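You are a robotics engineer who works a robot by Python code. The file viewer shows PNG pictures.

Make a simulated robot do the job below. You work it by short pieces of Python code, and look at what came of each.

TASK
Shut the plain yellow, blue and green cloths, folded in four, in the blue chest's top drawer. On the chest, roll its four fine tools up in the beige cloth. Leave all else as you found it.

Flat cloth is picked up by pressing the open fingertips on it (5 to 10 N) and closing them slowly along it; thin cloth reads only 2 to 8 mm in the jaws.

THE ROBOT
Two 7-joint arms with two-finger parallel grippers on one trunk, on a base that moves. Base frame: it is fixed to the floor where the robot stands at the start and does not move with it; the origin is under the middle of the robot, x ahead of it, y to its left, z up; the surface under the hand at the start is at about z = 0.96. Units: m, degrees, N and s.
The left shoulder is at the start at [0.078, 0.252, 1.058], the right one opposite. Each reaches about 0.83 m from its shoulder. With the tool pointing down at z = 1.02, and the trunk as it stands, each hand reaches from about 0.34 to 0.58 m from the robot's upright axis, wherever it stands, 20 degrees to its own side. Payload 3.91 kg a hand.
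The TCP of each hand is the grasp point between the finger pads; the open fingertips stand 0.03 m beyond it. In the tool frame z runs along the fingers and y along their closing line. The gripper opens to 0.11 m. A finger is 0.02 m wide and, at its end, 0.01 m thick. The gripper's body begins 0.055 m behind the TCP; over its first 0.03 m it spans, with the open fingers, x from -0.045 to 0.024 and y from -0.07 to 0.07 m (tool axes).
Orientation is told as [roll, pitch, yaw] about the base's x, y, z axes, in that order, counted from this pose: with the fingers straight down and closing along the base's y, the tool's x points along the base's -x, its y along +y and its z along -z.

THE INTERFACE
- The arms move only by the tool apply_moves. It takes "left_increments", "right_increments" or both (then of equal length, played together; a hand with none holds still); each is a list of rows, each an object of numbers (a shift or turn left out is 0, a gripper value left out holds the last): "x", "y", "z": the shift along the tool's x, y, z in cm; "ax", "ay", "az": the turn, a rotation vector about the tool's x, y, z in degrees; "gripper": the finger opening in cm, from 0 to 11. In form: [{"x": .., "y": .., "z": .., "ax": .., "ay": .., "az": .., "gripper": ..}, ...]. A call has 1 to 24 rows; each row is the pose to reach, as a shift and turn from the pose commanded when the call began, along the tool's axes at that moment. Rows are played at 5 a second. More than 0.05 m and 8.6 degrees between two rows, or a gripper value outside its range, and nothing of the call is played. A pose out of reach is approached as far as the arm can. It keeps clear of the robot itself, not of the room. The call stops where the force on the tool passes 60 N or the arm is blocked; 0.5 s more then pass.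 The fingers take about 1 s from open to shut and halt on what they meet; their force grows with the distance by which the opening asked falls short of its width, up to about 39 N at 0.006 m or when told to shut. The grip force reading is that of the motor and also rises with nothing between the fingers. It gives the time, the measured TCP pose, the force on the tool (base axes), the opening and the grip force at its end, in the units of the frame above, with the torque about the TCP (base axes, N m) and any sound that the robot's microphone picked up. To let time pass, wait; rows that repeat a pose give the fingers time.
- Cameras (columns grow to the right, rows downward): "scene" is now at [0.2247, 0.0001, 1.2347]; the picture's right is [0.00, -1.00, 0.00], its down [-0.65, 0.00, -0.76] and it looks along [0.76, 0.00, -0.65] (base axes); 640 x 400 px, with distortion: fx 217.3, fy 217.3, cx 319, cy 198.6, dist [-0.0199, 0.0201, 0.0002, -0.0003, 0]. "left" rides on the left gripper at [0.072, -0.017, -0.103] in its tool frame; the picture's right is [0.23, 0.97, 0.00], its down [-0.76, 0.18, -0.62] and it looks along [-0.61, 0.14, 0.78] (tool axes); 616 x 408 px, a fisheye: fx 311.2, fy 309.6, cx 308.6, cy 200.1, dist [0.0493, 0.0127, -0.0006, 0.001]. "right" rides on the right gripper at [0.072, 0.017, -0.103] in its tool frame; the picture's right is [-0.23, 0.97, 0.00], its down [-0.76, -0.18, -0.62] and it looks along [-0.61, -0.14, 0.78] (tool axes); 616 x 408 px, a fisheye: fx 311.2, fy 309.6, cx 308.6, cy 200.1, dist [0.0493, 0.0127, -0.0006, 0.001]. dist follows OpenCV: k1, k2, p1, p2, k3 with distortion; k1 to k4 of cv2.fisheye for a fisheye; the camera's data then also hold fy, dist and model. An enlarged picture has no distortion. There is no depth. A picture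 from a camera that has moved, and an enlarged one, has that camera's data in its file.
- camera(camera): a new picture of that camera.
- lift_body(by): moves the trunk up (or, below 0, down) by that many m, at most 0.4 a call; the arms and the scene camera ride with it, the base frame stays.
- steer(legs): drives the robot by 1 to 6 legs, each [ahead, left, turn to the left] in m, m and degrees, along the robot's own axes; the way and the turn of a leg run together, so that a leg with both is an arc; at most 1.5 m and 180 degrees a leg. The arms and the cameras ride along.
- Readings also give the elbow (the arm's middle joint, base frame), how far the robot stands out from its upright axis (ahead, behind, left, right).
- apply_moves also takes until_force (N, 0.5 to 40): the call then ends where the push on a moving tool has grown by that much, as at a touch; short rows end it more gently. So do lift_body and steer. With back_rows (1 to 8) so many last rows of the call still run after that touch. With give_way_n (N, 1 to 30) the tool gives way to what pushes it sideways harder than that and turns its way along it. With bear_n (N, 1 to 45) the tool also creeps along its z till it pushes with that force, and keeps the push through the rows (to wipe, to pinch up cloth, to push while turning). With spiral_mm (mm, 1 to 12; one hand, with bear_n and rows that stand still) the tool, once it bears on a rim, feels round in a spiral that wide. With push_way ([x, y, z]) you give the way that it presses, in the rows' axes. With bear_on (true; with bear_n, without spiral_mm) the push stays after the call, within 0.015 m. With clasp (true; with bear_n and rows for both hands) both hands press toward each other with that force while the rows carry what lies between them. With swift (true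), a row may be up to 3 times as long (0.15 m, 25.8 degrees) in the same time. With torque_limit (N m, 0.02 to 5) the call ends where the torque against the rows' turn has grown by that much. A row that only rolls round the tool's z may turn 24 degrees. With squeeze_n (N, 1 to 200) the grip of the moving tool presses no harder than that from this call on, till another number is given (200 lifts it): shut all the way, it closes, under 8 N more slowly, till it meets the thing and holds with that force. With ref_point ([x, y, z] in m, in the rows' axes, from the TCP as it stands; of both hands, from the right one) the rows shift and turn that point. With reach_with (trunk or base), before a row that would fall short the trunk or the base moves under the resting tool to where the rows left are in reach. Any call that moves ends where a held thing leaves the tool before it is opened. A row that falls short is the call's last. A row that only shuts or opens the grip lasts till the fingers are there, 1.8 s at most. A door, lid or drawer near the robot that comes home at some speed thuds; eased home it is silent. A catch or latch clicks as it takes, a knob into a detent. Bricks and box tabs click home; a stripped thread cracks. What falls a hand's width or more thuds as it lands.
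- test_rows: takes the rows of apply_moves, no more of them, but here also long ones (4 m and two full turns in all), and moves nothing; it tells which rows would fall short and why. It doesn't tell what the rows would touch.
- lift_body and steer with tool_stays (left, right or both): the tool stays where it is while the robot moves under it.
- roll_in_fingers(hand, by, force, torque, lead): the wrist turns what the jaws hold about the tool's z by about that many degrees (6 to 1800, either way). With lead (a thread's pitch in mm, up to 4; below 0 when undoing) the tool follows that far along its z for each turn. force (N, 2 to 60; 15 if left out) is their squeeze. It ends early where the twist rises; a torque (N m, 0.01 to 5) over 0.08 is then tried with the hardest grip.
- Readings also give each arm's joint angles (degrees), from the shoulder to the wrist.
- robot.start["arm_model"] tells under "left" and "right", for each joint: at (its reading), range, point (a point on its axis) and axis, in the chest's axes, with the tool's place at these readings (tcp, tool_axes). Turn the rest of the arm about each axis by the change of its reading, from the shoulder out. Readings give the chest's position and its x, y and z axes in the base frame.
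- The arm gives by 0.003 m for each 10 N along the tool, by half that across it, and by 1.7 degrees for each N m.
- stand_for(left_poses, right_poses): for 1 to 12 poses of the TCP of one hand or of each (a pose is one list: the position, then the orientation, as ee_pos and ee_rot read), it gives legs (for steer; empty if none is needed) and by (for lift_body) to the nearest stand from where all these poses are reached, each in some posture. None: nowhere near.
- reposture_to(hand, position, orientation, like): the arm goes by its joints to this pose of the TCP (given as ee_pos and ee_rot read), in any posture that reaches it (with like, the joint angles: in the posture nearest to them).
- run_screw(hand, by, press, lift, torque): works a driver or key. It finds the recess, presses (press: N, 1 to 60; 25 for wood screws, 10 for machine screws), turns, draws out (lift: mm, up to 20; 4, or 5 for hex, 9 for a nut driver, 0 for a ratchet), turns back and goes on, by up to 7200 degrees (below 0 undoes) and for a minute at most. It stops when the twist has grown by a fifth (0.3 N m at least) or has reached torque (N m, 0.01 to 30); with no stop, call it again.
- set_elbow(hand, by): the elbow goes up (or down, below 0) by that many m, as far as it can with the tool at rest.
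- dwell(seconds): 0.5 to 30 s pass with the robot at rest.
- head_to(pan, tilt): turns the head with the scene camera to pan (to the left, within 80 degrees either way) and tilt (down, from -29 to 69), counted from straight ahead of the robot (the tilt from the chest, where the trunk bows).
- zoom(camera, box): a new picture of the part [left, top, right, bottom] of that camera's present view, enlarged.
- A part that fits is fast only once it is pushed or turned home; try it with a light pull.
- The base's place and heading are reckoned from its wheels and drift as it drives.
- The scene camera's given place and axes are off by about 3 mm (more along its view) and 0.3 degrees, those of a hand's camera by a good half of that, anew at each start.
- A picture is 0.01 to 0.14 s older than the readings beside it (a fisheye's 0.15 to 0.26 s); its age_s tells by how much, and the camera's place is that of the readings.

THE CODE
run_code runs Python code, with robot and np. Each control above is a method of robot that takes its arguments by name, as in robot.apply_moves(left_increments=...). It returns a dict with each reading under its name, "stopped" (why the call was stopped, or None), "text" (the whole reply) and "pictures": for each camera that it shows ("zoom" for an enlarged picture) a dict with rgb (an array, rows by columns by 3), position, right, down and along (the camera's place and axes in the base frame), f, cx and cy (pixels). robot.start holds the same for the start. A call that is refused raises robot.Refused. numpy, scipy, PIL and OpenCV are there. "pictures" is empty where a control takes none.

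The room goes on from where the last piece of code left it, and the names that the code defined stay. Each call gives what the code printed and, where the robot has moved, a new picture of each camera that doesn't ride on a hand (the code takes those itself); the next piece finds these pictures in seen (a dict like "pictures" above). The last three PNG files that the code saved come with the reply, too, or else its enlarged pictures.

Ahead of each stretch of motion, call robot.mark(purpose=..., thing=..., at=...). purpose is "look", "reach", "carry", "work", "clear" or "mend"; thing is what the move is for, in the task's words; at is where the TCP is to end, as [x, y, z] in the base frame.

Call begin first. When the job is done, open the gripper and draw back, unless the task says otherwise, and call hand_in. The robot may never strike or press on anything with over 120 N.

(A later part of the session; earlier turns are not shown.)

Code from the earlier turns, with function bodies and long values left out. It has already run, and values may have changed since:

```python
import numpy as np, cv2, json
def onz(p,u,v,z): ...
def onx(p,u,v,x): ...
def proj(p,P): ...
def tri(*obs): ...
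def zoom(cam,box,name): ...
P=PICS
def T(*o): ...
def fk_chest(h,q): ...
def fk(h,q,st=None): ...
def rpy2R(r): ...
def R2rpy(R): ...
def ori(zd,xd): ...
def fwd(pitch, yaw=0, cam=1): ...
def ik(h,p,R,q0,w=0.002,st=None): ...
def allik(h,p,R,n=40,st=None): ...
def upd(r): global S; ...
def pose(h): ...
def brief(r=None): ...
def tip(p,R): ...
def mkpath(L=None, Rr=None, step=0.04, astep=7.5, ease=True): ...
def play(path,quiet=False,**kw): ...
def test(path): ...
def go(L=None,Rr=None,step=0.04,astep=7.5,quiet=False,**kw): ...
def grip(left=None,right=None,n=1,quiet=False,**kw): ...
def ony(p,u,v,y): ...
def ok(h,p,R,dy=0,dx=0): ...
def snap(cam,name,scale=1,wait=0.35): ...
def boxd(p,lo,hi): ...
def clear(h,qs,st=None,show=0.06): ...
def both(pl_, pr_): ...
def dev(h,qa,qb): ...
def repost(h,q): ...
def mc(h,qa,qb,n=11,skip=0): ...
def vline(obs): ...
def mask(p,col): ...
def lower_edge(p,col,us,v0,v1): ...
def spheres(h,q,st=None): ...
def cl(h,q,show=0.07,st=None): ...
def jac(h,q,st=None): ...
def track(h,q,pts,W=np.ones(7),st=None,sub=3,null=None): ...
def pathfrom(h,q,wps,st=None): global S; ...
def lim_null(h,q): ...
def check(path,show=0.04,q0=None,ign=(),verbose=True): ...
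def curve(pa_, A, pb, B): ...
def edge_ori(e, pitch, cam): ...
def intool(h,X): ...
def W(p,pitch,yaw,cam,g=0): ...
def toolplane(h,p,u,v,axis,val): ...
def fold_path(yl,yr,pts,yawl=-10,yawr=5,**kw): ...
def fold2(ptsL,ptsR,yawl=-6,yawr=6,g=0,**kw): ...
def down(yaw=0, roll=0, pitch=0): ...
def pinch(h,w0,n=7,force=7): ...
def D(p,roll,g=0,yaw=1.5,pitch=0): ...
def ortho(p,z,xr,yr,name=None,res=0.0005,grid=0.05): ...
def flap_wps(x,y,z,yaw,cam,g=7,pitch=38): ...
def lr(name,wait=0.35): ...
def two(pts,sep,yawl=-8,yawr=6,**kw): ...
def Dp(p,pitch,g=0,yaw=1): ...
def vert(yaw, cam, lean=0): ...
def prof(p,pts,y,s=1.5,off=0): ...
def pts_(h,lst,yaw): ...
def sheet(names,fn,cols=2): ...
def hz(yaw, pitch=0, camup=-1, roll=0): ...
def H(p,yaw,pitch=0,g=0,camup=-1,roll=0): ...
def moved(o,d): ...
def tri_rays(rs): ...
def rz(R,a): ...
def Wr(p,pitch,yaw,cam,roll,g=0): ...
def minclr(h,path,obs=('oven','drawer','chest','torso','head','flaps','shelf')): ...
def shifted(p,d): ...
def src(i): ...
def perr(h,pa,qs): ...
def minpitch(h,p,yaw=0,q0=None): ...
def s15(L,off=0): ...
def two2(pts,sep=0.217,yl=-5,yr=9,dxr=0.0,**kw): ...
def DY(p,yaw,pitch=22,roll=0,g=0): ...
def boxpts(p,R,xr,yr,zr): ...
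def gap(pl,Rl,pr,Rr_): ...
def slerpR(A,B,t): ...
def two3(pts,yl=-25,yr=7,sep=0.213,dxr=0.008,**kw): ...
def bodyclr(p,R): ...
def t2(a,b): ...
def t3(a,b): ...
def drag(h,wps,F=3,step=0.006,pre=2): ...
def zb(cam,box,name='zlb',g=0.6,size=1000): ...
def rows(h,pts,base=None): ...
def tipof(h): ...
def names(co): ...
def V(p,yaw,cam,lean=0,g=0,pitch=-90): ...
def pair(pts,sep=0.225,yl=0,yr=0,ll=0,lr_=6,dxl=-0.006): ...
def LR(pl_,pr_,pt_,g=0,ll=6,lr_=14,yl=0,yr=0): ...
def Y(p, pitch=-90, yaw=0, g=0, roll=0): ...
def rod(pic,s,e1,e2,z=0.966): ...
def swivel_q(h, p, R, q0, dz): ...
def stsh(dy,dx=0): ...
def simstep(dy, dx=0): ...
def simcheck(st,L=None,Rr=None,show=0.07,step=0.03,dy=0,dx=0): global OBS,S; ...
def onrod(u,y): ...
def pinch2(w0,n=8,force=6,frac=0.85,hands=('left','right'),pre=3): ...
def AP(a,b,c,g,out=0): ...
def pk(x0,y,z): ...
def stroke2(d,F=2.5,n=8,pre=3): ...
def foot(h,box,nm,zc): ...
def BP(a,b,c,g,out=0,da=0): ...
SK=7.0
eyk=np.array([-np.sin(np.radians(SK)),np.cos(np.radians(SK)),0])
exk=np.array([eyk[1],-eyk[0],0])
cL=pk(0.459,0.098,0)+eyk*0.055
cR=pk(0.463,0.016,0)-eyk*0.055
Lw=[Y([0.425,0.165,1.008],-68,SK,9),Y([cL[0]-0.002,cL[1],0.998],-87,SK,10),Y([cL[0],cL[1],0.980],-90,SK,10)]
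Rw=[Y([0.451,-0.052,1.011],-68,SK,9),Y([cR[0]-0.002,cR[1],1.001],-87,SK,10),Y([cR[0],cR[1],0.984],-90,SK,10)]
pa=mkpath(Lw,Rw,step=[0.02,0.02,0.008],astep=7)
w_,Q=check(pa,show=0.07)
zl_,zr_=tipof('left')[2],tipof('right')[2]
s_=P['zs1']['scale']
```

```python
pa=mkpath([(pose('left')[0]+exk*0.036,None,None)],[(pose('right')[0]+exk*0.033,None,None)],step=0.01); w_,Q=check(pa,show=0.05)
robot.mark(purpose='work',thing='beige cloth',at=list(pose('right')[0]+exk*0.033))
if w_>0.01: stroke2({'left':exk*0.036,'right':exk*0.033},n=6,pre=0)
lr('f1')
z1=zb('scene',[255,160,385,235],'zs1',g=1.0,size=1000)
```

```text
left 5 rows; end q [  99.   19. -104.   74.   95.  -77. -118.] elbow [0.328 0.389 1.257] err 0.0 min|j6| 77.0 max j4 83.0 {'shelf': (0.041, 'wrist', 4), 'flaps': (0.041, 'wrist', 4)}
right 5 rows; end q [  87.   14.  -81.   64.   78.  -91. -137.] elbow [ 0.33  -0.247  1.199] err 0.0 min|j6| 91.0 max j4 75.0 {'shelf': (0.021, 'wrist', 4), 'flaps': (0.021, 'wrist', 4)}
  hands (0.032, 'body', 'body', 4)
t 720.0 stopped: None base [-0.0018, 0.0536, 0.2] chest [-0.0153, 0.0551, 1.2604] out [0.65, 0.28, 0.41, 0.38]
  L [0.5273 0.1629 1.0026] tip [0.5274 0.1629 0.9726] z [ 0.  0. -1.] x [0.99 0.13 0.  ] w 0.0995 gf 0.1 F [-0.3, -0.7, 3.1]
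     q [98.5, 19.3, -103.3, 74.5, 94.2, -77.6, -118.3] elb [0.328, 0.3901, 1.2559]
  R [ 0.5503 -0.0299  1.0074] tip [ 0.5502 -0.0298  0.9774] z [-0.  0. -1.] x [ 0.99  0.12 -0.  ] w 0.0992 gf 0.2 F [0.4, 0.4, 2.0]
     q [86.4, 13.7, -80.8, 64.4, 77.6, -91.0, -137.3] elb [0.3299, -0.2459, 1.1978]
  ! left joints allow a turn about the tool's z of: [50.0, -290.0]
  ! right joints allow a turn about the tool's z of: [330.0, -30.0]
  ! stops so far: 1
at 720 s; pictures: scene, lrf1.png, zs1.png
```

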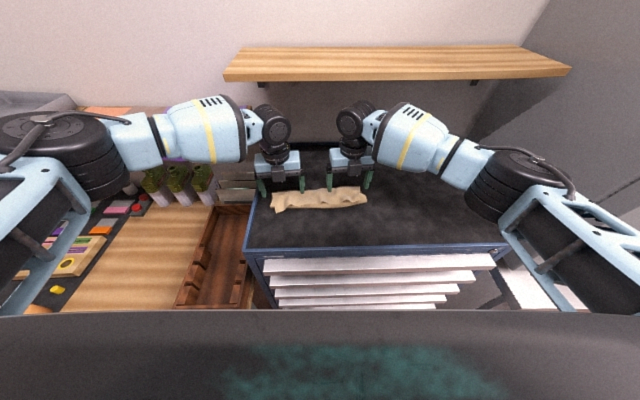

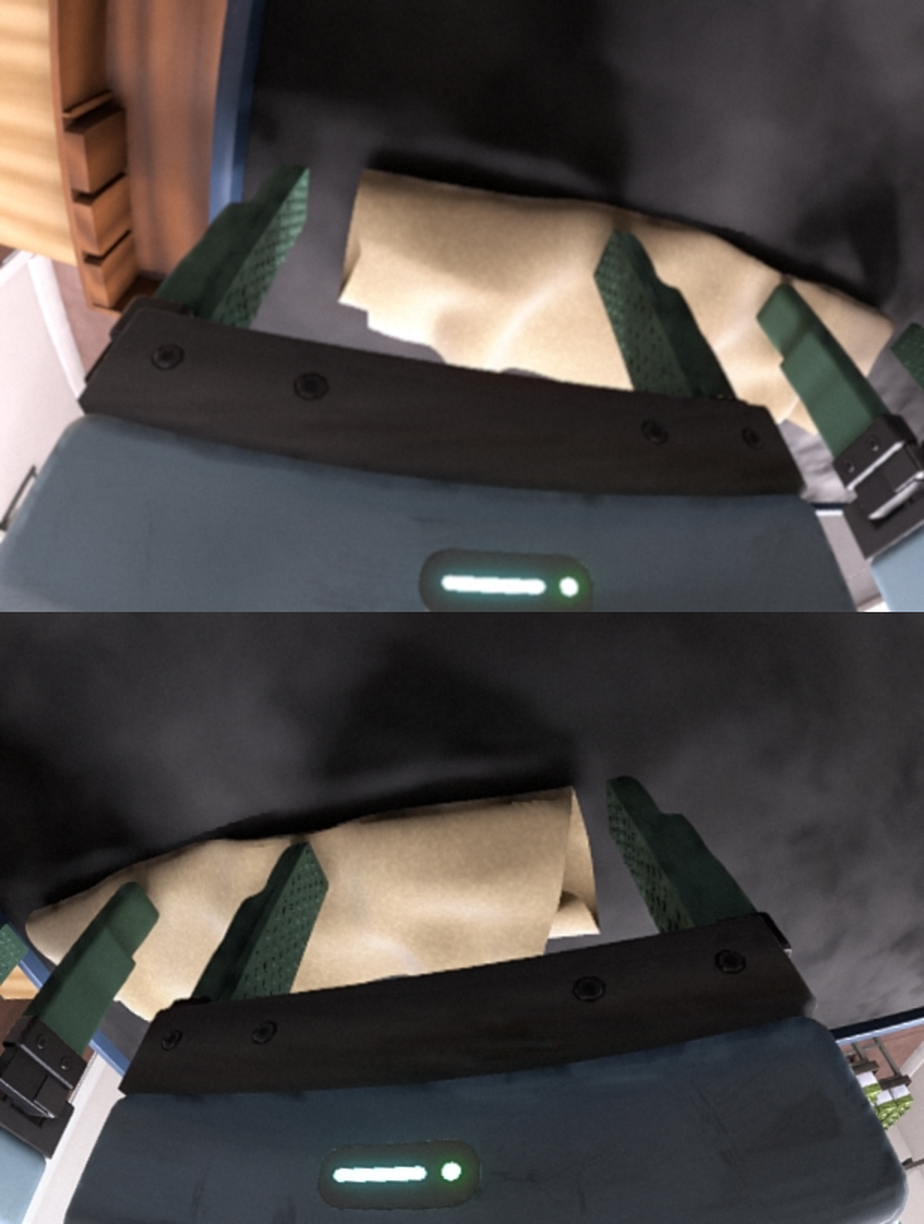

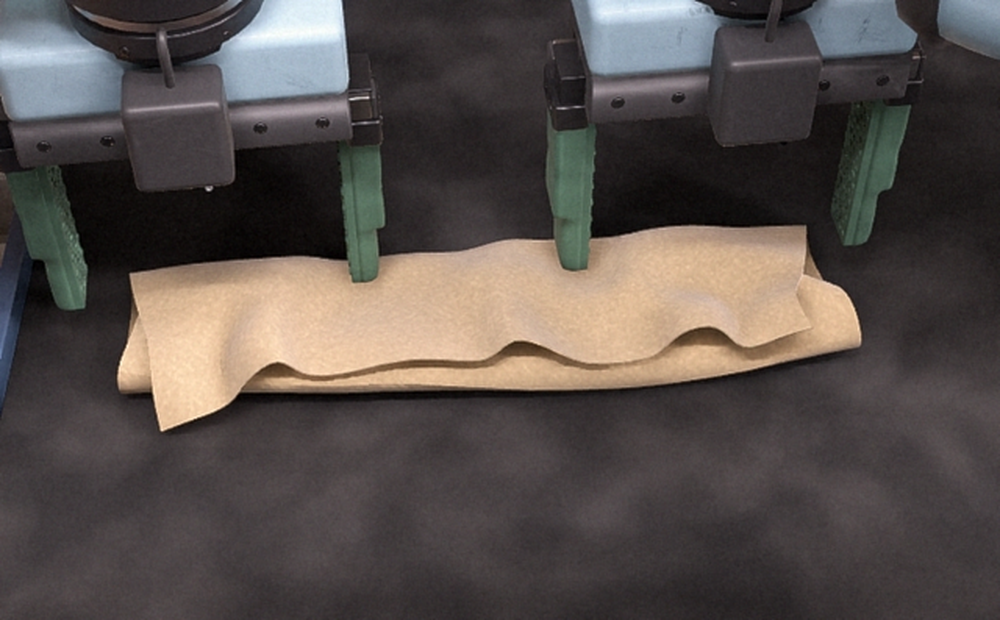

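```python
s_=P['zs1']['scale']
print('near fold scene',[onz(P['zs1'],u/s_,v/s_,0.960).round(3).tolist() for u,v in[(122,393),(290,392),(420,393),(560,391),(680,383),(780,367),(860,347)]])
print('tail edge (z .978)',[onz(P['zs1'],u/s_,v/s_,0.978).round(3).tolist() for u,v in[(161,431),(300,375),(420,359),(600,363),(750,346),(808,328)]])
print('far fold L',[onz(P['lf1'],u/1.5,v/1.5,0.965).round(3).tolist() for u,v in[(366,169),(480,190),(600,207),(700,231),(800,283),(892,323)]])
print('far fold R',[onz(P['rf1'],u/1.5,(v-612)/1.5,0.967).round(3).tolist() for u,v in[(573,787),(450,802),(330,826),(220,840),(120,872),(28,916)]])
z2=zb('scene',[338,182,376,212],'zs2',g=0.8,size=700)
z3=zb('scene',[264,188,302,218],'zs3',g=0.8,size=700)
zr=zb('right',[330,100,420,230],'zr1',g=0.8,size=700)
```

```text
near fold scene [[0.486, 0.194, 0.96], [0.487, 0.132, 0.96], [0.486, 0.083, 0.96], [0.487, 0.031, 0.96], [0.491, -0.014, 0.96], [0.499, -0.052, 0.96], [0.509, -0.084, 0.96]]
tail edge (z .978) [[0.454, 0.173, 0.978], [0.48, 0.126, 0.978], [0.487, 0.083, 0.978], [0.486, 0.017, 0.978], [0.494, -0.038, 0.978], [0.503, -0.061, 0.978]]
far fold L [[0.532, 0.198, 0.965], [0.537, 0.161, 0.965], [0.546, 0.12, 0.965], [0.553, 0.079, 0.965], [0.552, 0.015, 0.965], [0.556, -0.071, 0.965]]
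far fold R [[0.559, -0.068, 0.967], [0.557, -0.026, 0.967], [0.554, 0.017, 0.967], [0.554, 0.062, 0.967], [0.547, 0.119, 0.967], [0.531, 0.204, 0.967]]
at 720 s; pictures: zs2.png, zs3.png, zr1.png
```

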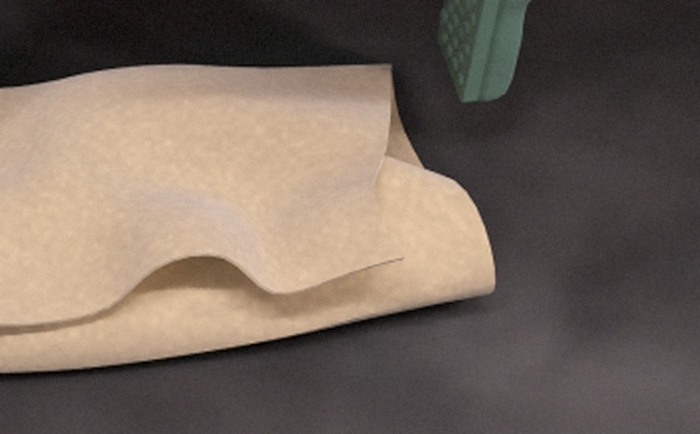

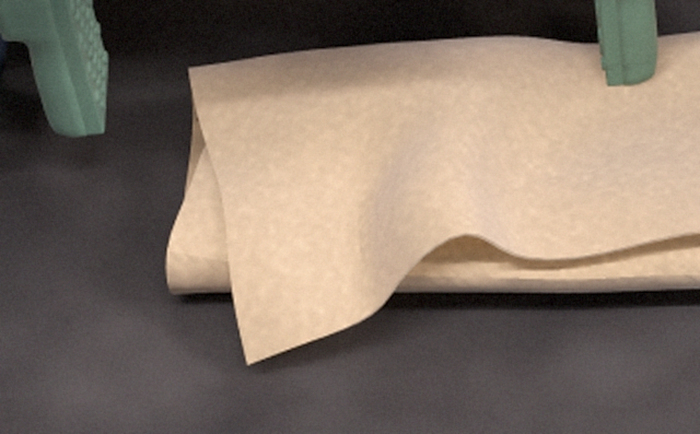

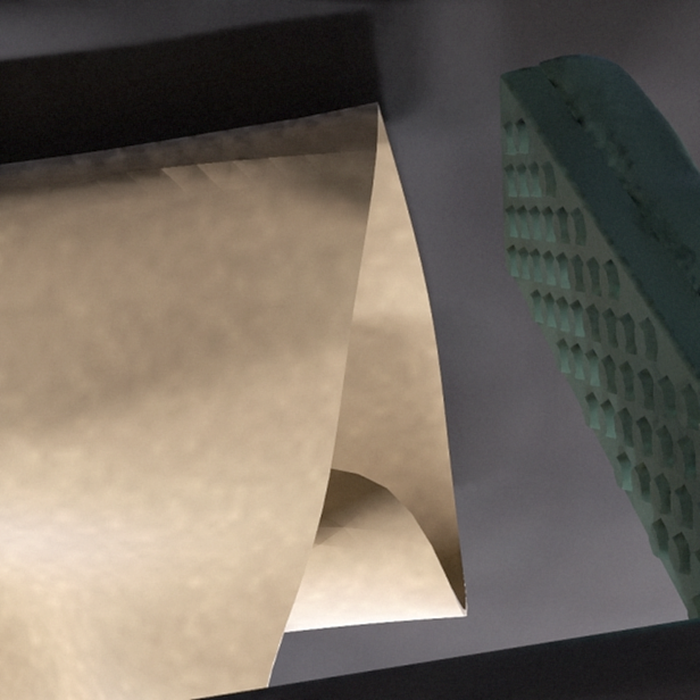

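```python
SK=3.5
eyk=np.array([-np.sin(np.radians(SK)),np.cos(np.radians(SK)),0]); exk=np.array([eyk[1],-eyk[0],0])
def RP(x,dz,ro=32,g=0,pt=-90):
    s=(x-0.495)
    l=pk(0.491,0.092,0.9767+dz)+exk*s; r_=pk(0.495,0.024,0.9815+dz)+exk*s
    return (Y(l,pt,SK,g,-ro),Y(r_,pt,SK,g,ro))
tl,tr=tipof('left'),tipof('right')
first=[(Y(tl+[-0.001,0,0.008],-90,7,9.9),Y(tr+[-0.001,0,0.008],-90,7,9.9)),
       (Y([0.510,0.135,1.003],-90,5,5,-13),Y([0.522,-0.012,1.006],-90,5,5,13)),RP(0.494,0.02),RP(0.494,0.004)]
for ro in (28,34):
    print('roll',ro)
    seq=first[:2]+[RP(0.494,0.02,ro),RP(0.494,0.004,ro),RP(0.572,0,ro),RP(0.56,0.018,ro),RP(0.534,0.004,ro),RP(0.61,0,ro),RP(0.60,0.018,ro),RP(0.572,0.004,ro),RP(0.628,0,ro),RP(0.62,0.018,ro)]
    pa=mkpath([s[0] for s in seq],[s[1] for s in seq],step=0.03); w_,Q=check(pa,show=0.06); r=test(pa)
    print(min(gap(a[0],a[1],b[0],b[1]) for a,b in zip(pa['left'],pa['right'])))
```

```text
roll 28
left 17 rows; end q [  90.   11.  -88.   44.  109.  -70. -149.] elbow [0.334 0.343 1.217] err 0.0 min|j6| 58.0 max j4 89.0 {'shelf': (0.013, 'wrist', 16), 'flaps': (0.013, 'wrist', 16), 'chest': (0.047, 'body', 11), 'shelfL': (0.033, 'fore', 15)}
right 17 rows; end q [  88.   -1.  -69.   24.   93.  -80. -163.] elbow [ 0.334 -0.164  1.211] err 0.3341 min|j6| 77.0 max j4 123.0 {'shelf': (0.008, 'wrist', 16), 'flaps': (0.009, 'wrist', 12), 'chest': (0.049, 'body', 15)}
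  hands (0.017, 'body', 'body', 3)
17 rows: right hand would fall short: row 16 (row 16: joint 7 at its end (1 is at the shoulder); short by 0.006 m and 0.0 degrees; another posture of the arm reaches the last pose; with reach_with the robot looks for a place from which the rows are in reach)
0.0232
roll 34
left 18 rows; end q [  88.   14.  -85.   46.  112.  -67. -152.] elbow [0.33  0.358 1.206] err 0.0 min|j6| 54.0 max j4 91.0 {'shelf': (0.025, 'wrist', 17), 'flaps': (0.025, 'wrist', 17), 'chest': (0.037, 'body', 12), 'shelfL': (0.018, 'fore', 16)}
right 18 rows; end q [ 168.  -21. -140.    4.   17. -113. -170.] elbow [ 0.128 -0.059  1.536] err 0.9653 min|j6| 73.0 max j4 84.0 {'shelf': (-0.048, 'wrist', 16), 'flaps': (-0.048, 'wrist', 16), 'chest': (0.042, 'body', 12), 'head': (-0.031, 'upper', 17)}
  hands (-0.015, 'flange', 'fing', 16)
18 rows: right hand would fall short: row 17 (row 17: joint 7 at its end (1 is at the shoulder); short by 0.005 m and 0.0 degrees; another posture of the arm reaches the last pose; with reach_with the robot looks for a place from which the rows are in reach)
0.0403
at 720 s; pictures: scene
```

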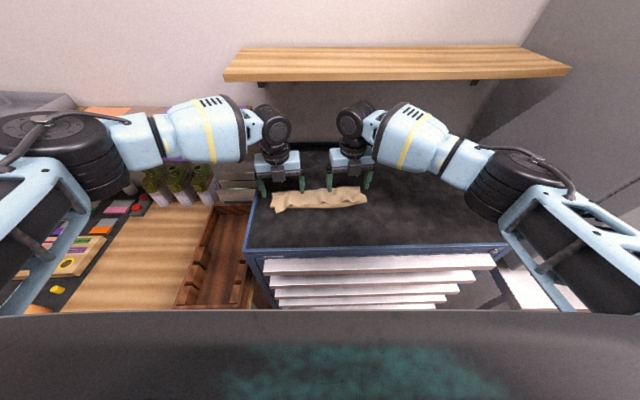

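```python
def RP(x,dz,ln=30,g=0,pt=-90):
    s=(x-0.495); o=0.01*np.sin(np.radians(ln))
    l=pk(0.491,0.090,0.9726+o+dz)+exk*s; r_=pk(0.495,0.026,0.9775+o+dz)+exk*s
    return (V(l,SK,1,ln,g,pitch=pt),V(r_,SK,-1,ln,g,pitch=pt))
first=[(Y(tl+[-0.001,0,0.008],-90,7,9.9),Y(tr+[-0.001,0,0.008],-90,7,9.9)),
       (V([0.505,0.140,1.008],-42,1,10,4),V([0.515,-0.016,1.011],48,-1,10,4))]
for ln in (28,34):
    print('lean',ln)
    seq=first+[RP(0.494,0.02,ln),RP(0.494,0.004,ln),RP(0.572,0,ln),RP(0.56,0.018,ln),RP(0.534,0.004,ln),RP(0.61,0,ln),RP(0.60,0.018,ln),RP(0.572,0.004,ln),RP(0.628,0,ln),RP(0.62,0.018,ln)]
    pa=mkpath([s[0] for s in seq],[s[1] for s in seq],step=0.03); w_,Q=check(pa,show=0.06); r=test(pa)
    print(min(gap(a[0],a[1],b[0],b[1]) for a,b in zip(pa['left'],pa['right'])))
print(V([0,0,0],-42,1)[1].round(2),V([0,0,0],48,-1)[1].round(2))
```

```text
lean 28
left 27 rows; end q [ 92.  11. -93.  44. 113. -68. -60.] elbow [0.335 0.341 1.224] err 0.0 min|j6| 54.0 max j4 89.0 {'shelf': (0.012, 'wrist', 26), 'flaps': (0.012, 'wrist', 26), 'shelfL': (0.025, 'cam', 25)}
right 27 rows; end q [ 87.  -2. -64.  23.  89. -81. -74.] elbow [ 0.333 -0.16   1.209] err 0.0969 min|j6| 79.0 max j4 84.0 {'shelf': (0.005, 'wrist', 4), 'flaps': (0.005, 'wrist', 4)}
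  hands (0.029, 'body', 'body', 4)
27 rows: right hand would fall short: row 23 (row 23: the arm is stretched; short by 0.006 m and 0.0 degrees; another posture of the arm reaches the last pose; with reach_with the robot looks for a place from which the rows are in reach)
0.0159
lean 34
left 27 rows; end q [ 90.  14. -90.  45. 116. -66. -63.] elbow [0.332 0.357 1.214] err 0.0 min|j6| 50.0 max j4 90.0 {'shelf': (0.02, 'wrist', 5), 'flaps': (0.02, 'wrist', 5), 'chest': (0.057, 'cam', 21), 'shelfL': (0.017, 'cam', 25)}
right 27 rows; end q [ 168.  -21.  -76.    4.   74. -113. -170.] elbow [ 0.098 -0.05   1.543] err 0.7286 min|j6| 75.0 max j4 84.0 {'shelf': (-0.048, 'wrist', 25), 'flaps': (-0.048, 'wrist', 25), 'head': (-0.04, 'upper', 26)}
  hands (-0.02, 'flange', 'fing', 25)
27 rows: right hand would fall short: row 23 (row 23: the arm is stretched; short by 0.005 m and 0.0 degrees; another posture of the arm reaches the last pose; with reach_with the robot looks for a place from which the rows are in reach)
0.0157
[[ 0.67  0.74  0.  ]
 [ 0.74 -0.67 -0.  ]
 [ 0.    0.   -1.  ]] [[ 0.74 -0.67  0.  ]
 [-0.67 -0.74  0.  ]
 [ 0.   -0.   -1.  ]]
at 720 s; pictures: scene
```

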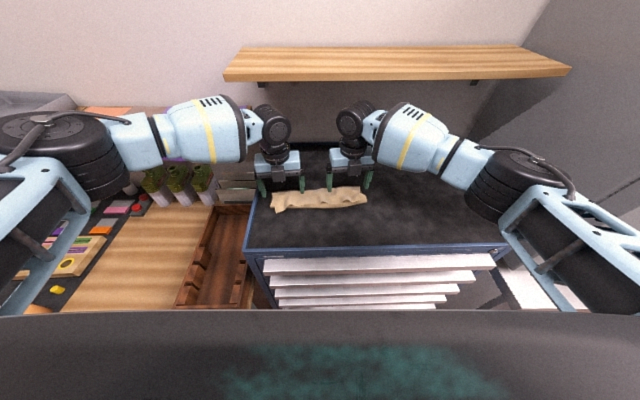

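```python
def SP(x,dz,g=10):
    s=x-0.495
    l=pk(0.491,0.098,0.9726+dz)+exk*s+eyk*0.055; r_=pk(0.495,0.018,0.9775+dz)+exk*s-eyk*0.055
    return (Y(l,-90,SK,g),Y(r_,-90,SK,g))
tl,tr=tipof('left'),tipof('right')
seq=[(Y(tl+[-0.002,0,0.010],-89,6.5,10),Y(tr+[-0.002,0,0.010],-88,6.5,10)),SP(0.515,0.022),SP(0.495,0.014),SP(0.494,0.001)]
pa=mkpath([s[0] for s in seq],[s[1] for s in seq],step=[0.008,0.018,0.015,0.007]); w_,Q=check(pa,show=0.05); r=test(pa)
robot.mark(purpose='reach',thing='beige cloth',at=list(seq[-1][1][0]))
if w_>0.01:
    play(pa)
    robot.mark(purpose='work',thing='beige cloth',at=list(pose('right')[0]+exk*0.055))
    stroke2({'left':exk*0.058,'right':exk*0.055},F=3,n=9,pre=3)
lr('f2')
z1=zb('scene',[255,160,385,235],'zs1',g=1.0,size=1000)
```

```text
left 8 rows; end q [ 100.   22. -104.   86.   93.  -77. -113.] elbow [0.323 0.407 1.261] err 0.0 min|j6| 77.0 max j4 86.0 {'shelf': (0.039, 'wrist', 1), 'flaps': (0.039, 'wrist', 1)}
right 8 rows; end q [  85.   21.  -81.   82.   77.  -93. -124.] elbow [ 0.319 -0.287  1.19 ] err 0.0 min|j6| 91.0 max j4 82.0 {'shelf': (0.02, 'wrist', 0), 'flaps': (0.02, 'wrist', 0)}
  hands (0.029, 'body', 'body', 7)
8 rows: every row is in reach
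t 722.2 stopped: None base [-0.0018, 0.0536, 0.2] chest [-0.0157, 0.055, 1.2608] out [0.6, 0.28, 0.42, 0.41]
  L [0.4845 0.1523 1.003 ] tip [0.4844 0.1523 0.973 ] z [-0.  0. -1.] x [ 1.    0.06 -0.  ] w 0.0992 gf 0.0 F [0.0, -0.2, 1.1]
     q [99.5, 22.1, -104.2, 85.9, 92.9, -76.9, -113.3] elb [0.3231, 0.4058, 1.2621]
  R [ 0.4996 -0.0368  1.0077] tip [ 0.4996 -0.0369  0.9777] z [ 0. -0. -1.] x [1.   0.06 0.  ] w 0.0992 gf 0.1 F [0.7, 0.6, 1.9]
     q [84.1, 20.7, -80.2, 81.6, 76.8, -93.0, -123.9] elb [0.319, -0.2861, 1.1882]
  ! left joints allow a turn about the tool's z of: [50.0, -280.0]
  ! right joints allow a turn about the tool's z of: [300.0, -50.0]
  ! stops so far: 1
t 725.1 stopped: None base [-0.0017, 0.0536, 0.2] chest [-0.0156, 0.055, 1.2607] out [0.65, 0.28, 0.39, 0.37]
  L [0.5423 0.1566 1.0028] tip [0.5423 0.1565 0.9728] z [-0. -0. -1.] x [ 1.    0.06 -0.  ] w 0.0995 gf 0.5 F [0.1, -0.9, 2.3]
     q [97.2, 16.5, -101.9, 68.3, 94.3, -78.8, -125.0] elb [0.332, 0.3741, 1.2499]
  R [ 0.5543 -0.0337  1.008 ] tip [ 0.5542 -0.0337  0.978 ] z [-0.  0. -1.] x [ 1.    0.06 -0.  ] w 0.0992 gf 0.0 F [0.5, 0.2, 2.3]
     q [85.8, 13.4, -79.6, 63.0, 76.5, -91.6, -134.9] elb [0.33, -0.245, 1.1961]
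  ! left joints allow a turn about the tool's z of: [40.0, -300.0]
  ! right joints allow a turn about the tool's z of: [330.0, -30.0]
  ! stops so far: 1
at 726 s; pictures: scene, lrf2.png, zs1.png
```

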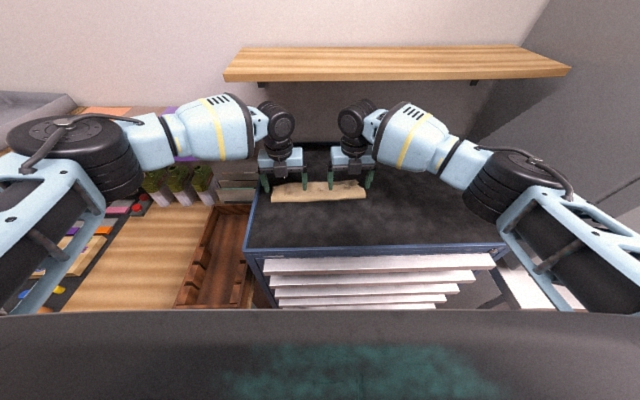

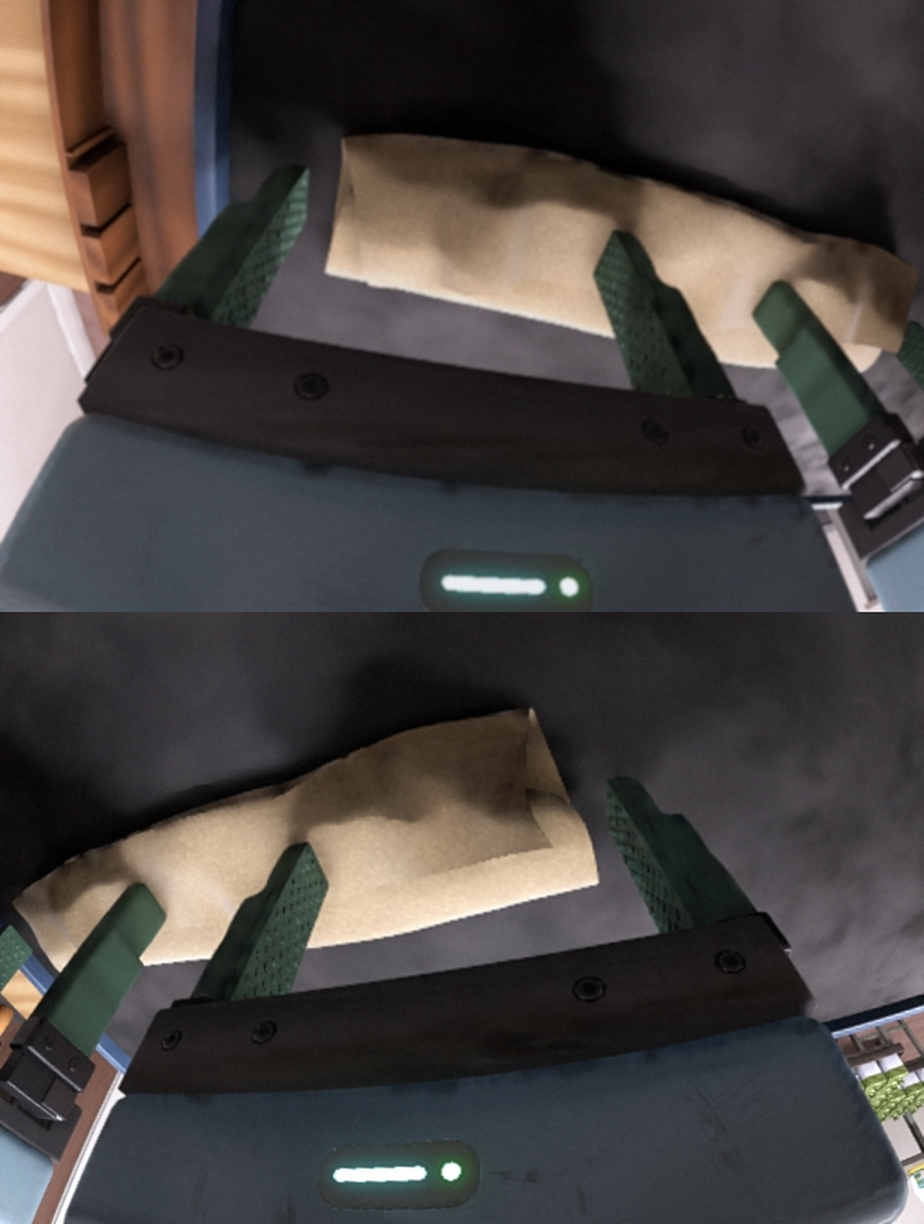

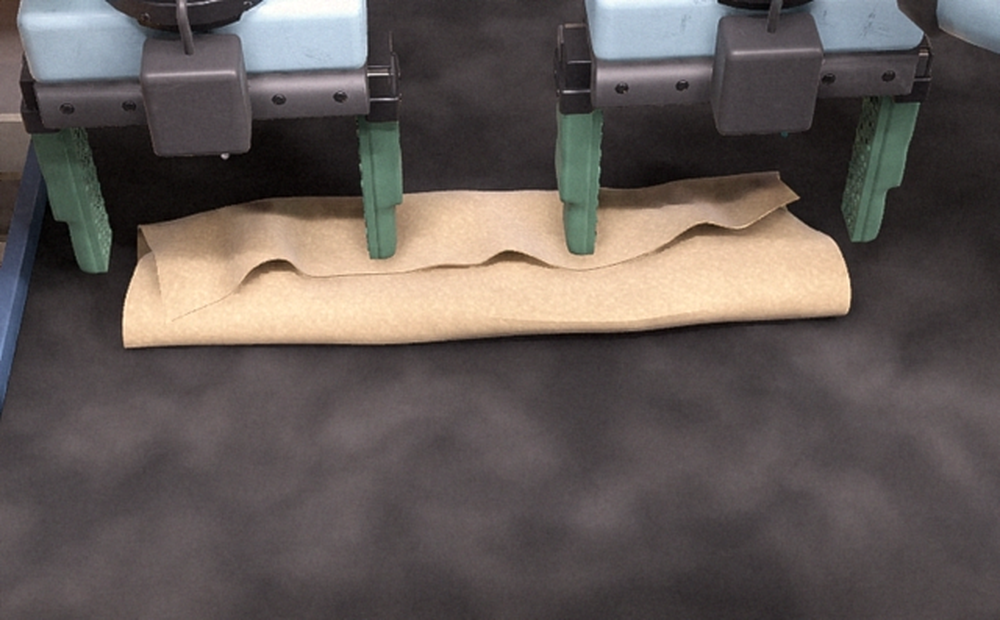

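```python
s_=P['zs1']['scale']
print('near fold scene',[onz(P['zs1'],u/s_,v/s_,0.960).round(3).tolist() for u,v in[(126,348),(290,345),(420,342),(480,338),(560,334),(680,327),(780,318),(848,313)]])
print('tail edge (z .978)',[onz(P['zs1'],u/s_,v/s_,0.978).round(3).tolist() for u,v in[(172,321),(320,275),(440,267),(580,269),(740,229),(800,199)]])
print('far fold L',[onz(P['lf2'],u/1.5,v/1.5,0.965).round(3).tolist() for u,v in[(343,137),(480,144),(600,167),(700,196),(800,233),(912,265)]])
print('far fold R',[onz(P['rf2'],u/1.5,(v-612)/1.5,0.967).round(3).tolist() for u,v in[(532,708),(420,728),(330,762),(280,789),(220,799),(120,840),(14,902)]])
z2=zb('scene',[335,174,376,206],'zs2',g=0.8,size=700)
z3=zb('scene',[264,180,305,212],'zs3',g=0.8,size=700)
zr=zb('right',[290,50,420,200],'zr1',g=0.8,size=700)
```

```text
near fold scene [[0.508, 0.196, 0.96], [0.51, 0.134, 0.96], [0.511, 0.084, 0.96], [0.513, 0.061, 0.96], [0.515, 0.03, 0.96], [0.519, -0.016, 0.96], [0.524, -0.055, 0.96], [0.527, -0.082, 0.96]]
tail edge (z .978) [[0.506, 0.176, 0.978], [0.529, 0.122, 0.978], [0.534, 0.077, 0.978], [0.533, 0.023, 0.978], [0.555, -0.041, 0.978], [0.572, -0.066, 0.978]]
far fold L [[0.558, 0.201, 0.965], [0.567, 0.158, 0.965], [0.572, 0.119, 0.965], [0.575, 0.079, 0.965], [0.578, 0.026, 0.965], [0.589, -0.057, 0.965]]
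far fold R [[0.589, -0.061, 0.967], [0.589, -0.026, 0.967], [0.583, 0.006, 0.967], [0.578, 0.026, 0.967], [0.58, 0.05, 0.967], [0.575, 0.105, 0.967], [0.56, 0.203, 0.967]]
at 726 s; pictures: zs2.png, zs3.png, zr1.png
```

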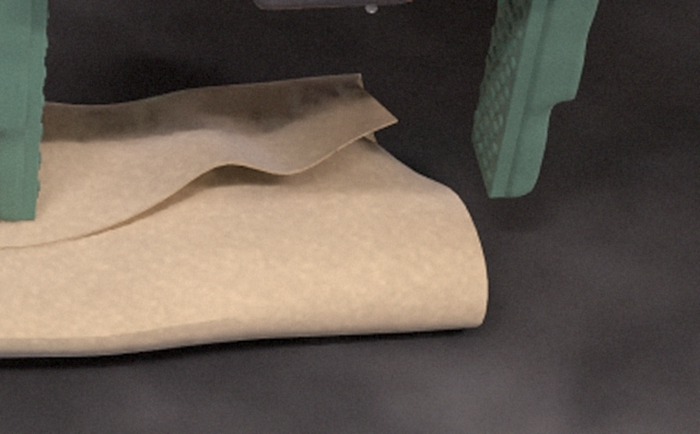

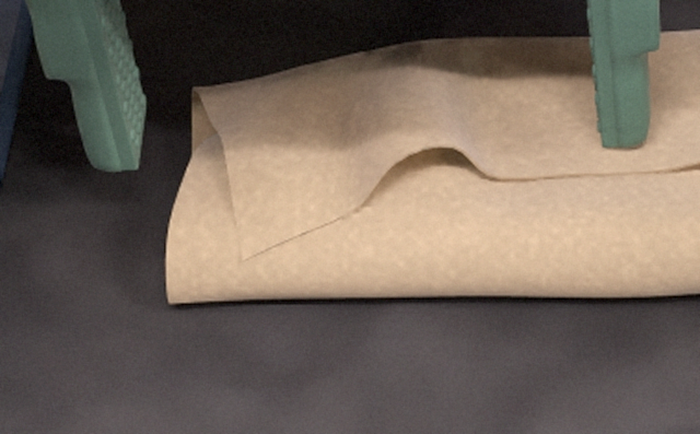

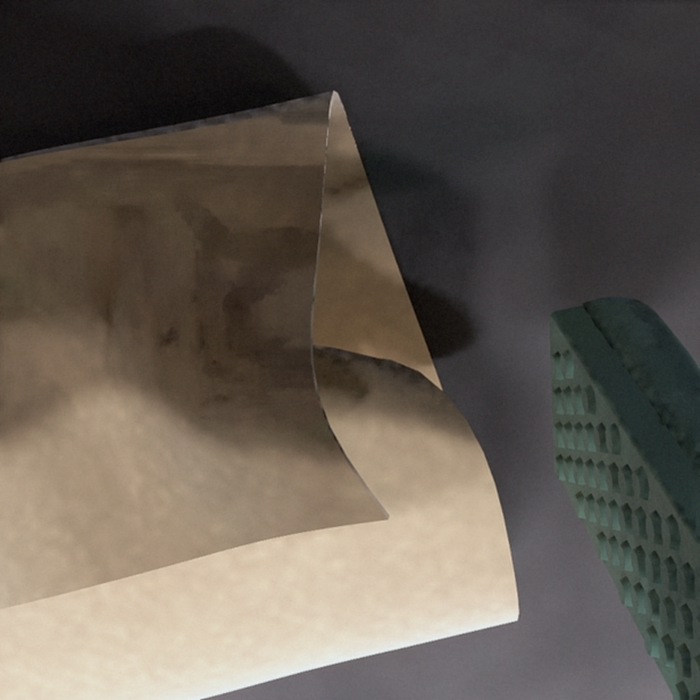

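```python
tl,tr=tipof('left'),tipof('right')
Lw=[Y(tl+[-0.003,0.001,0.011],-88,SK,10),Y([0.50,0.185,1.003],-88,SK,10),Y([0.44,0.203,1.005],-90,SK,10),Y([0.415,0.203,1.003],-90,SK,10)]
Rw=[Y(tr+[-0.003,0,0.011],-87,SK,10),V([0.528,-0.02,1.005],68,-1,6,9.6,pitch=-87),V([0.538,0.035,1.003],22,-1,13,9.2),V([0.5445,0.057,0.992],SK,-1,14,9.2)]
pa=mkpath(Lw,Rw,step=[0.008,0.025,0.025,0.02],astep=8); w_,Q=check(pa,show=0.05); r=test(pa)
print([gap(a[0],a[1],b[0],b[1]) for a,b in zip(pa['left'],pa['right'])])
print([np.round(min(((b[0]+b[1]@[x,y,0.03])[2]) for x in(-0.01,0.01) for y in(-0.058,0.058)),3) for b in pa['right']])
```

```text
left 14 rows; end q [ 103.   36. -103.  108.   91.  -79. -105.] elbow [0.289 0.479 1.28 ] err 0.0 min|j6| 78.0 max j4 108.0 {'shelf': (0.029, 'wrist', 0), 'flaps': (0.029, 'wrist', 0)}
right 14 rows; end q [ 82.   7. -70.  61.  78. -87. -43.] elbow [ 0.329 -0.212  1.178] err 0.0 min|j6| 87.0 max j4 69.0 {'shelf': (0.002, 'wrist', 9), 'flaps': (0.002, 'wrist', 9)}
  hands (0.029, 'body', 'body', 0)
14 rows: every row is in reach
[0.0511, 0.0516, 0.0523, 0.057, 0.0615, 0.0627, 0.0683, 0.0801, 0.0921, 0.0974, 0.0947, 0.0857, 0.071, 0.0661]
[np.float64(0.982), np.float64(0.989), np.float64(0.994), np.float64(0.999), np.float64(1.001), np.float64(1.001), np.float64(1.001), np.float64(1.001), np.float64(1.001), np.float64(1.001), np.float64(1.001), np.float64(0.998), np.float64(0.992), np.float64(0.99)]
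at 726 s; pictures: scene
```

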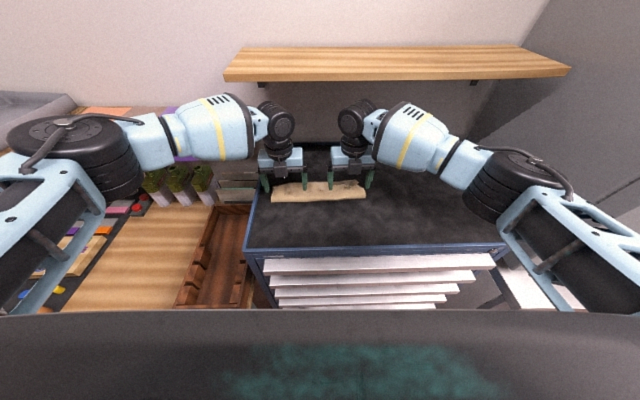

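```python
Rw=[Y(tr+[-0.003,0,0.011],-87,SK,10),V([0.518,-0.015,1.002],65,-1,0,9.6,pitch=-88),V([0.524,0.038,1.002],20,-1,9,9.2,pitch=-88),V([0.5445,0.057,0.990],SK,-1,15,9.2)]
pa=mkpath(Lw,Rw,step=[0.008,0.025,0.025,0.02],astep=8); w_,Q=check(pa,show=0.05); r=test(pa)
print([float(np.round(min(((b[0]+b[1]@[x,y,0.03])[2]) for x in(-0.01,0.01) for y in(-0.058,0.058)),3)) for b in pa['right']])
robot.mark(purpose='reach',thing='beige cloth',at=list(Rw[-1][0]))
if w_>0.013: play(pa)
lr('f3')
z1=zb('scene',[255,160,385,235],'zs1',g=1.0,size=1000)
```

```text
left 14 rows; end q [ 103.   36. -103.  108.   91.  -79. -105.] elbow [0.289 0.479 1.28 ] err 0.0 min|j6| 78.0 max j4 108.0 {'shelf': (0.029, 'wrist', 0), 'flaps': (0.029, 'wrist', 0)}
right 14 rows; end q [ 80.   8. -68.  62.  76. -87. -44.] elbow [ 0.327 -0.213  1.171] err 0.0 min|j6| 87.0 max j4 76.0 {'shelf': (0.018, 'wrist', 0), 'flaps': (0.018, 'wrist', 0)}
  hands (0.029, 'body', 'body', 0)
14 rows: every row is in reach
[0.982, 0.989, 0.993, 0.997, 1.0, 1.0, 0.999, 0.998, 0.998, 0.998, 0.998, 0.996, 0.99, 0.987]
t 728.8 stopped: None base [-0.0018, 0.0536, 0.2] chest [-0.0158, 0.0551, 1.2611] out [0.61, 0.28, 0.49, 0.34]
  L [0.4149 0.2025 1.0321] tip [0.4151 0.2026 1.0021] z [ 0.01  0.   -1.  ] x [1.   0.06 0.01] w 0.0992 gf 0.0 F [0.3, -0.4, -0.5]
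     q [102.6, 36.0, -102.7, 108.1, 90.6, -79.5, -104.8] elb [0.29, 0.479, 1.2779]
  R [0.5453 0.0493 1.0172] tip [0.5447 0.057  0.9882] z [-0.02  0.26 -0.97] x [ 0.05 -0.96 -0.26] w 0.0933 gf 0.0 F [0.3, 0.5, -0.4]
     q [80.0, 7.2, -67.7, 60.9, 75.6, -87.8, -44.1] elb [0.326, -0.2111, 1.17]
  ! left joints allow a turn about the tool's z of: [60.0, -290.0]
  ! right joints allow a turn about the tool's z of: [220.0, -120.0]
  ! stops so far: 1
at 729 s; pictures: scene, lrf3.png, zs1.png
```

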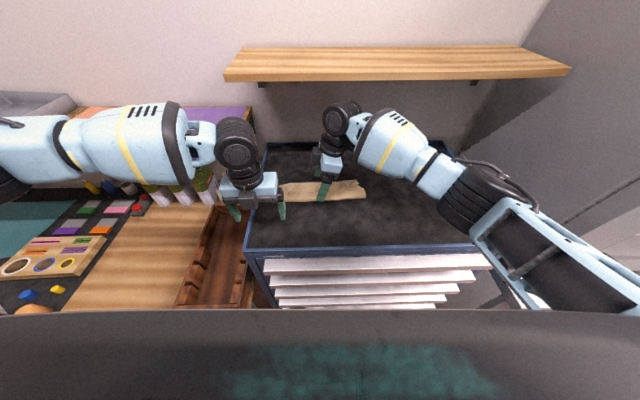

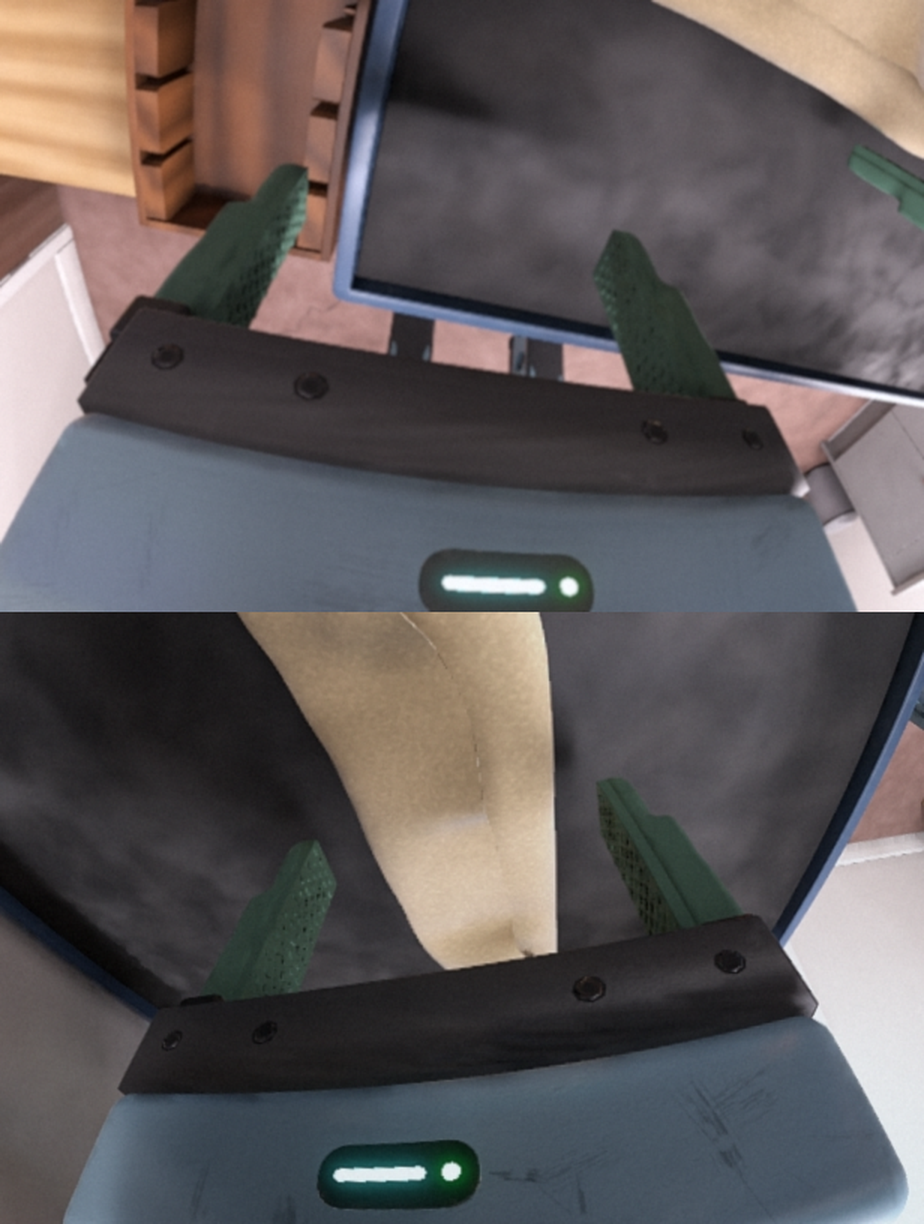

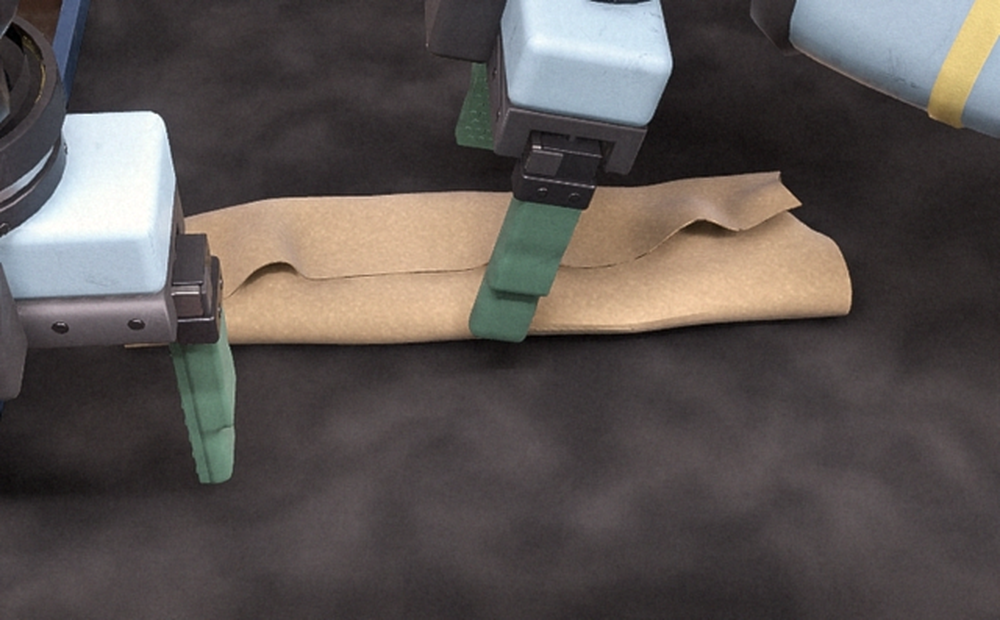

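```python
print([onz(P['rf3'],u/1.5,(v-612)/1.5,0.970).round(4).tolist() for u,v in[(554,760),(555,800),(556,850),(335,765),(362,825),(385,875)]])
wp=V([0.5445,0.057,0.9648],SK,-1,15,8.4)
robot.mark(purpose='reach',thing='beige cloth',at=list(wp[0]))
go(Rr=[wp],step=0.011,quiet=True)
p_,R_=pose('right')
play({'right':[(p_,R_,g) for g in (7.4,6.8,6.3,5.9,5.6)]},squeeze_n=2)
lr('f4')
z1=zb('scene',[255,160,385,235],'zs1',g=1.0,size=1000)
```

```text
[[0.5105, 0.0454, 0.97], [0.5107, 0.0632, 0.97], [0.5108, 0.0895, 0.97], [0.5814, 0.0318, 0.97], [0.5812, 0.0596, 0.97], [0.5809, 0.0882, 0.97]]
t 732.4 stopped: None base [-0.0018, 0.0536, 0.2] chest [-0.0158, 0.0552, 1.2611] out [0.6, 0.28, 0.49, 0.34]
  L [0.415  0.2024 1.0321] tip [0.4152 0.2025 1.0021] z [ 0.01  0.   -1.  ] x [1.   0.06 0.01] w 0.0992 gf 0.1 F [0.3, -0.4, -0.5]
     q [102.6, 35.9, -102.7, 108.1, 90.7, -79.5, -104.9] elb [0.2901, 0.4789, 1.2771]
  R [0.5453 0.0492 0.9937] tip [0.545  0.0569 0.9647] z [-0.01  0.26 -0.97] x [ 0.07 -0.96 -0.26] w 0.0617 gf 2.0 F [-0.2, 0.4, -0.3]
     q [78.0, 7.2, -68.3, 60.4, 74.1, -85.4, -45.5] elb [0.323, -0.21, 1.1583]
  ! right joints allow a turn about the tool's z of: [220.0, -120.0]
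  ! stops so far: 1
at 732 s; pictures: scene, lrf4.png, zs1.png
```

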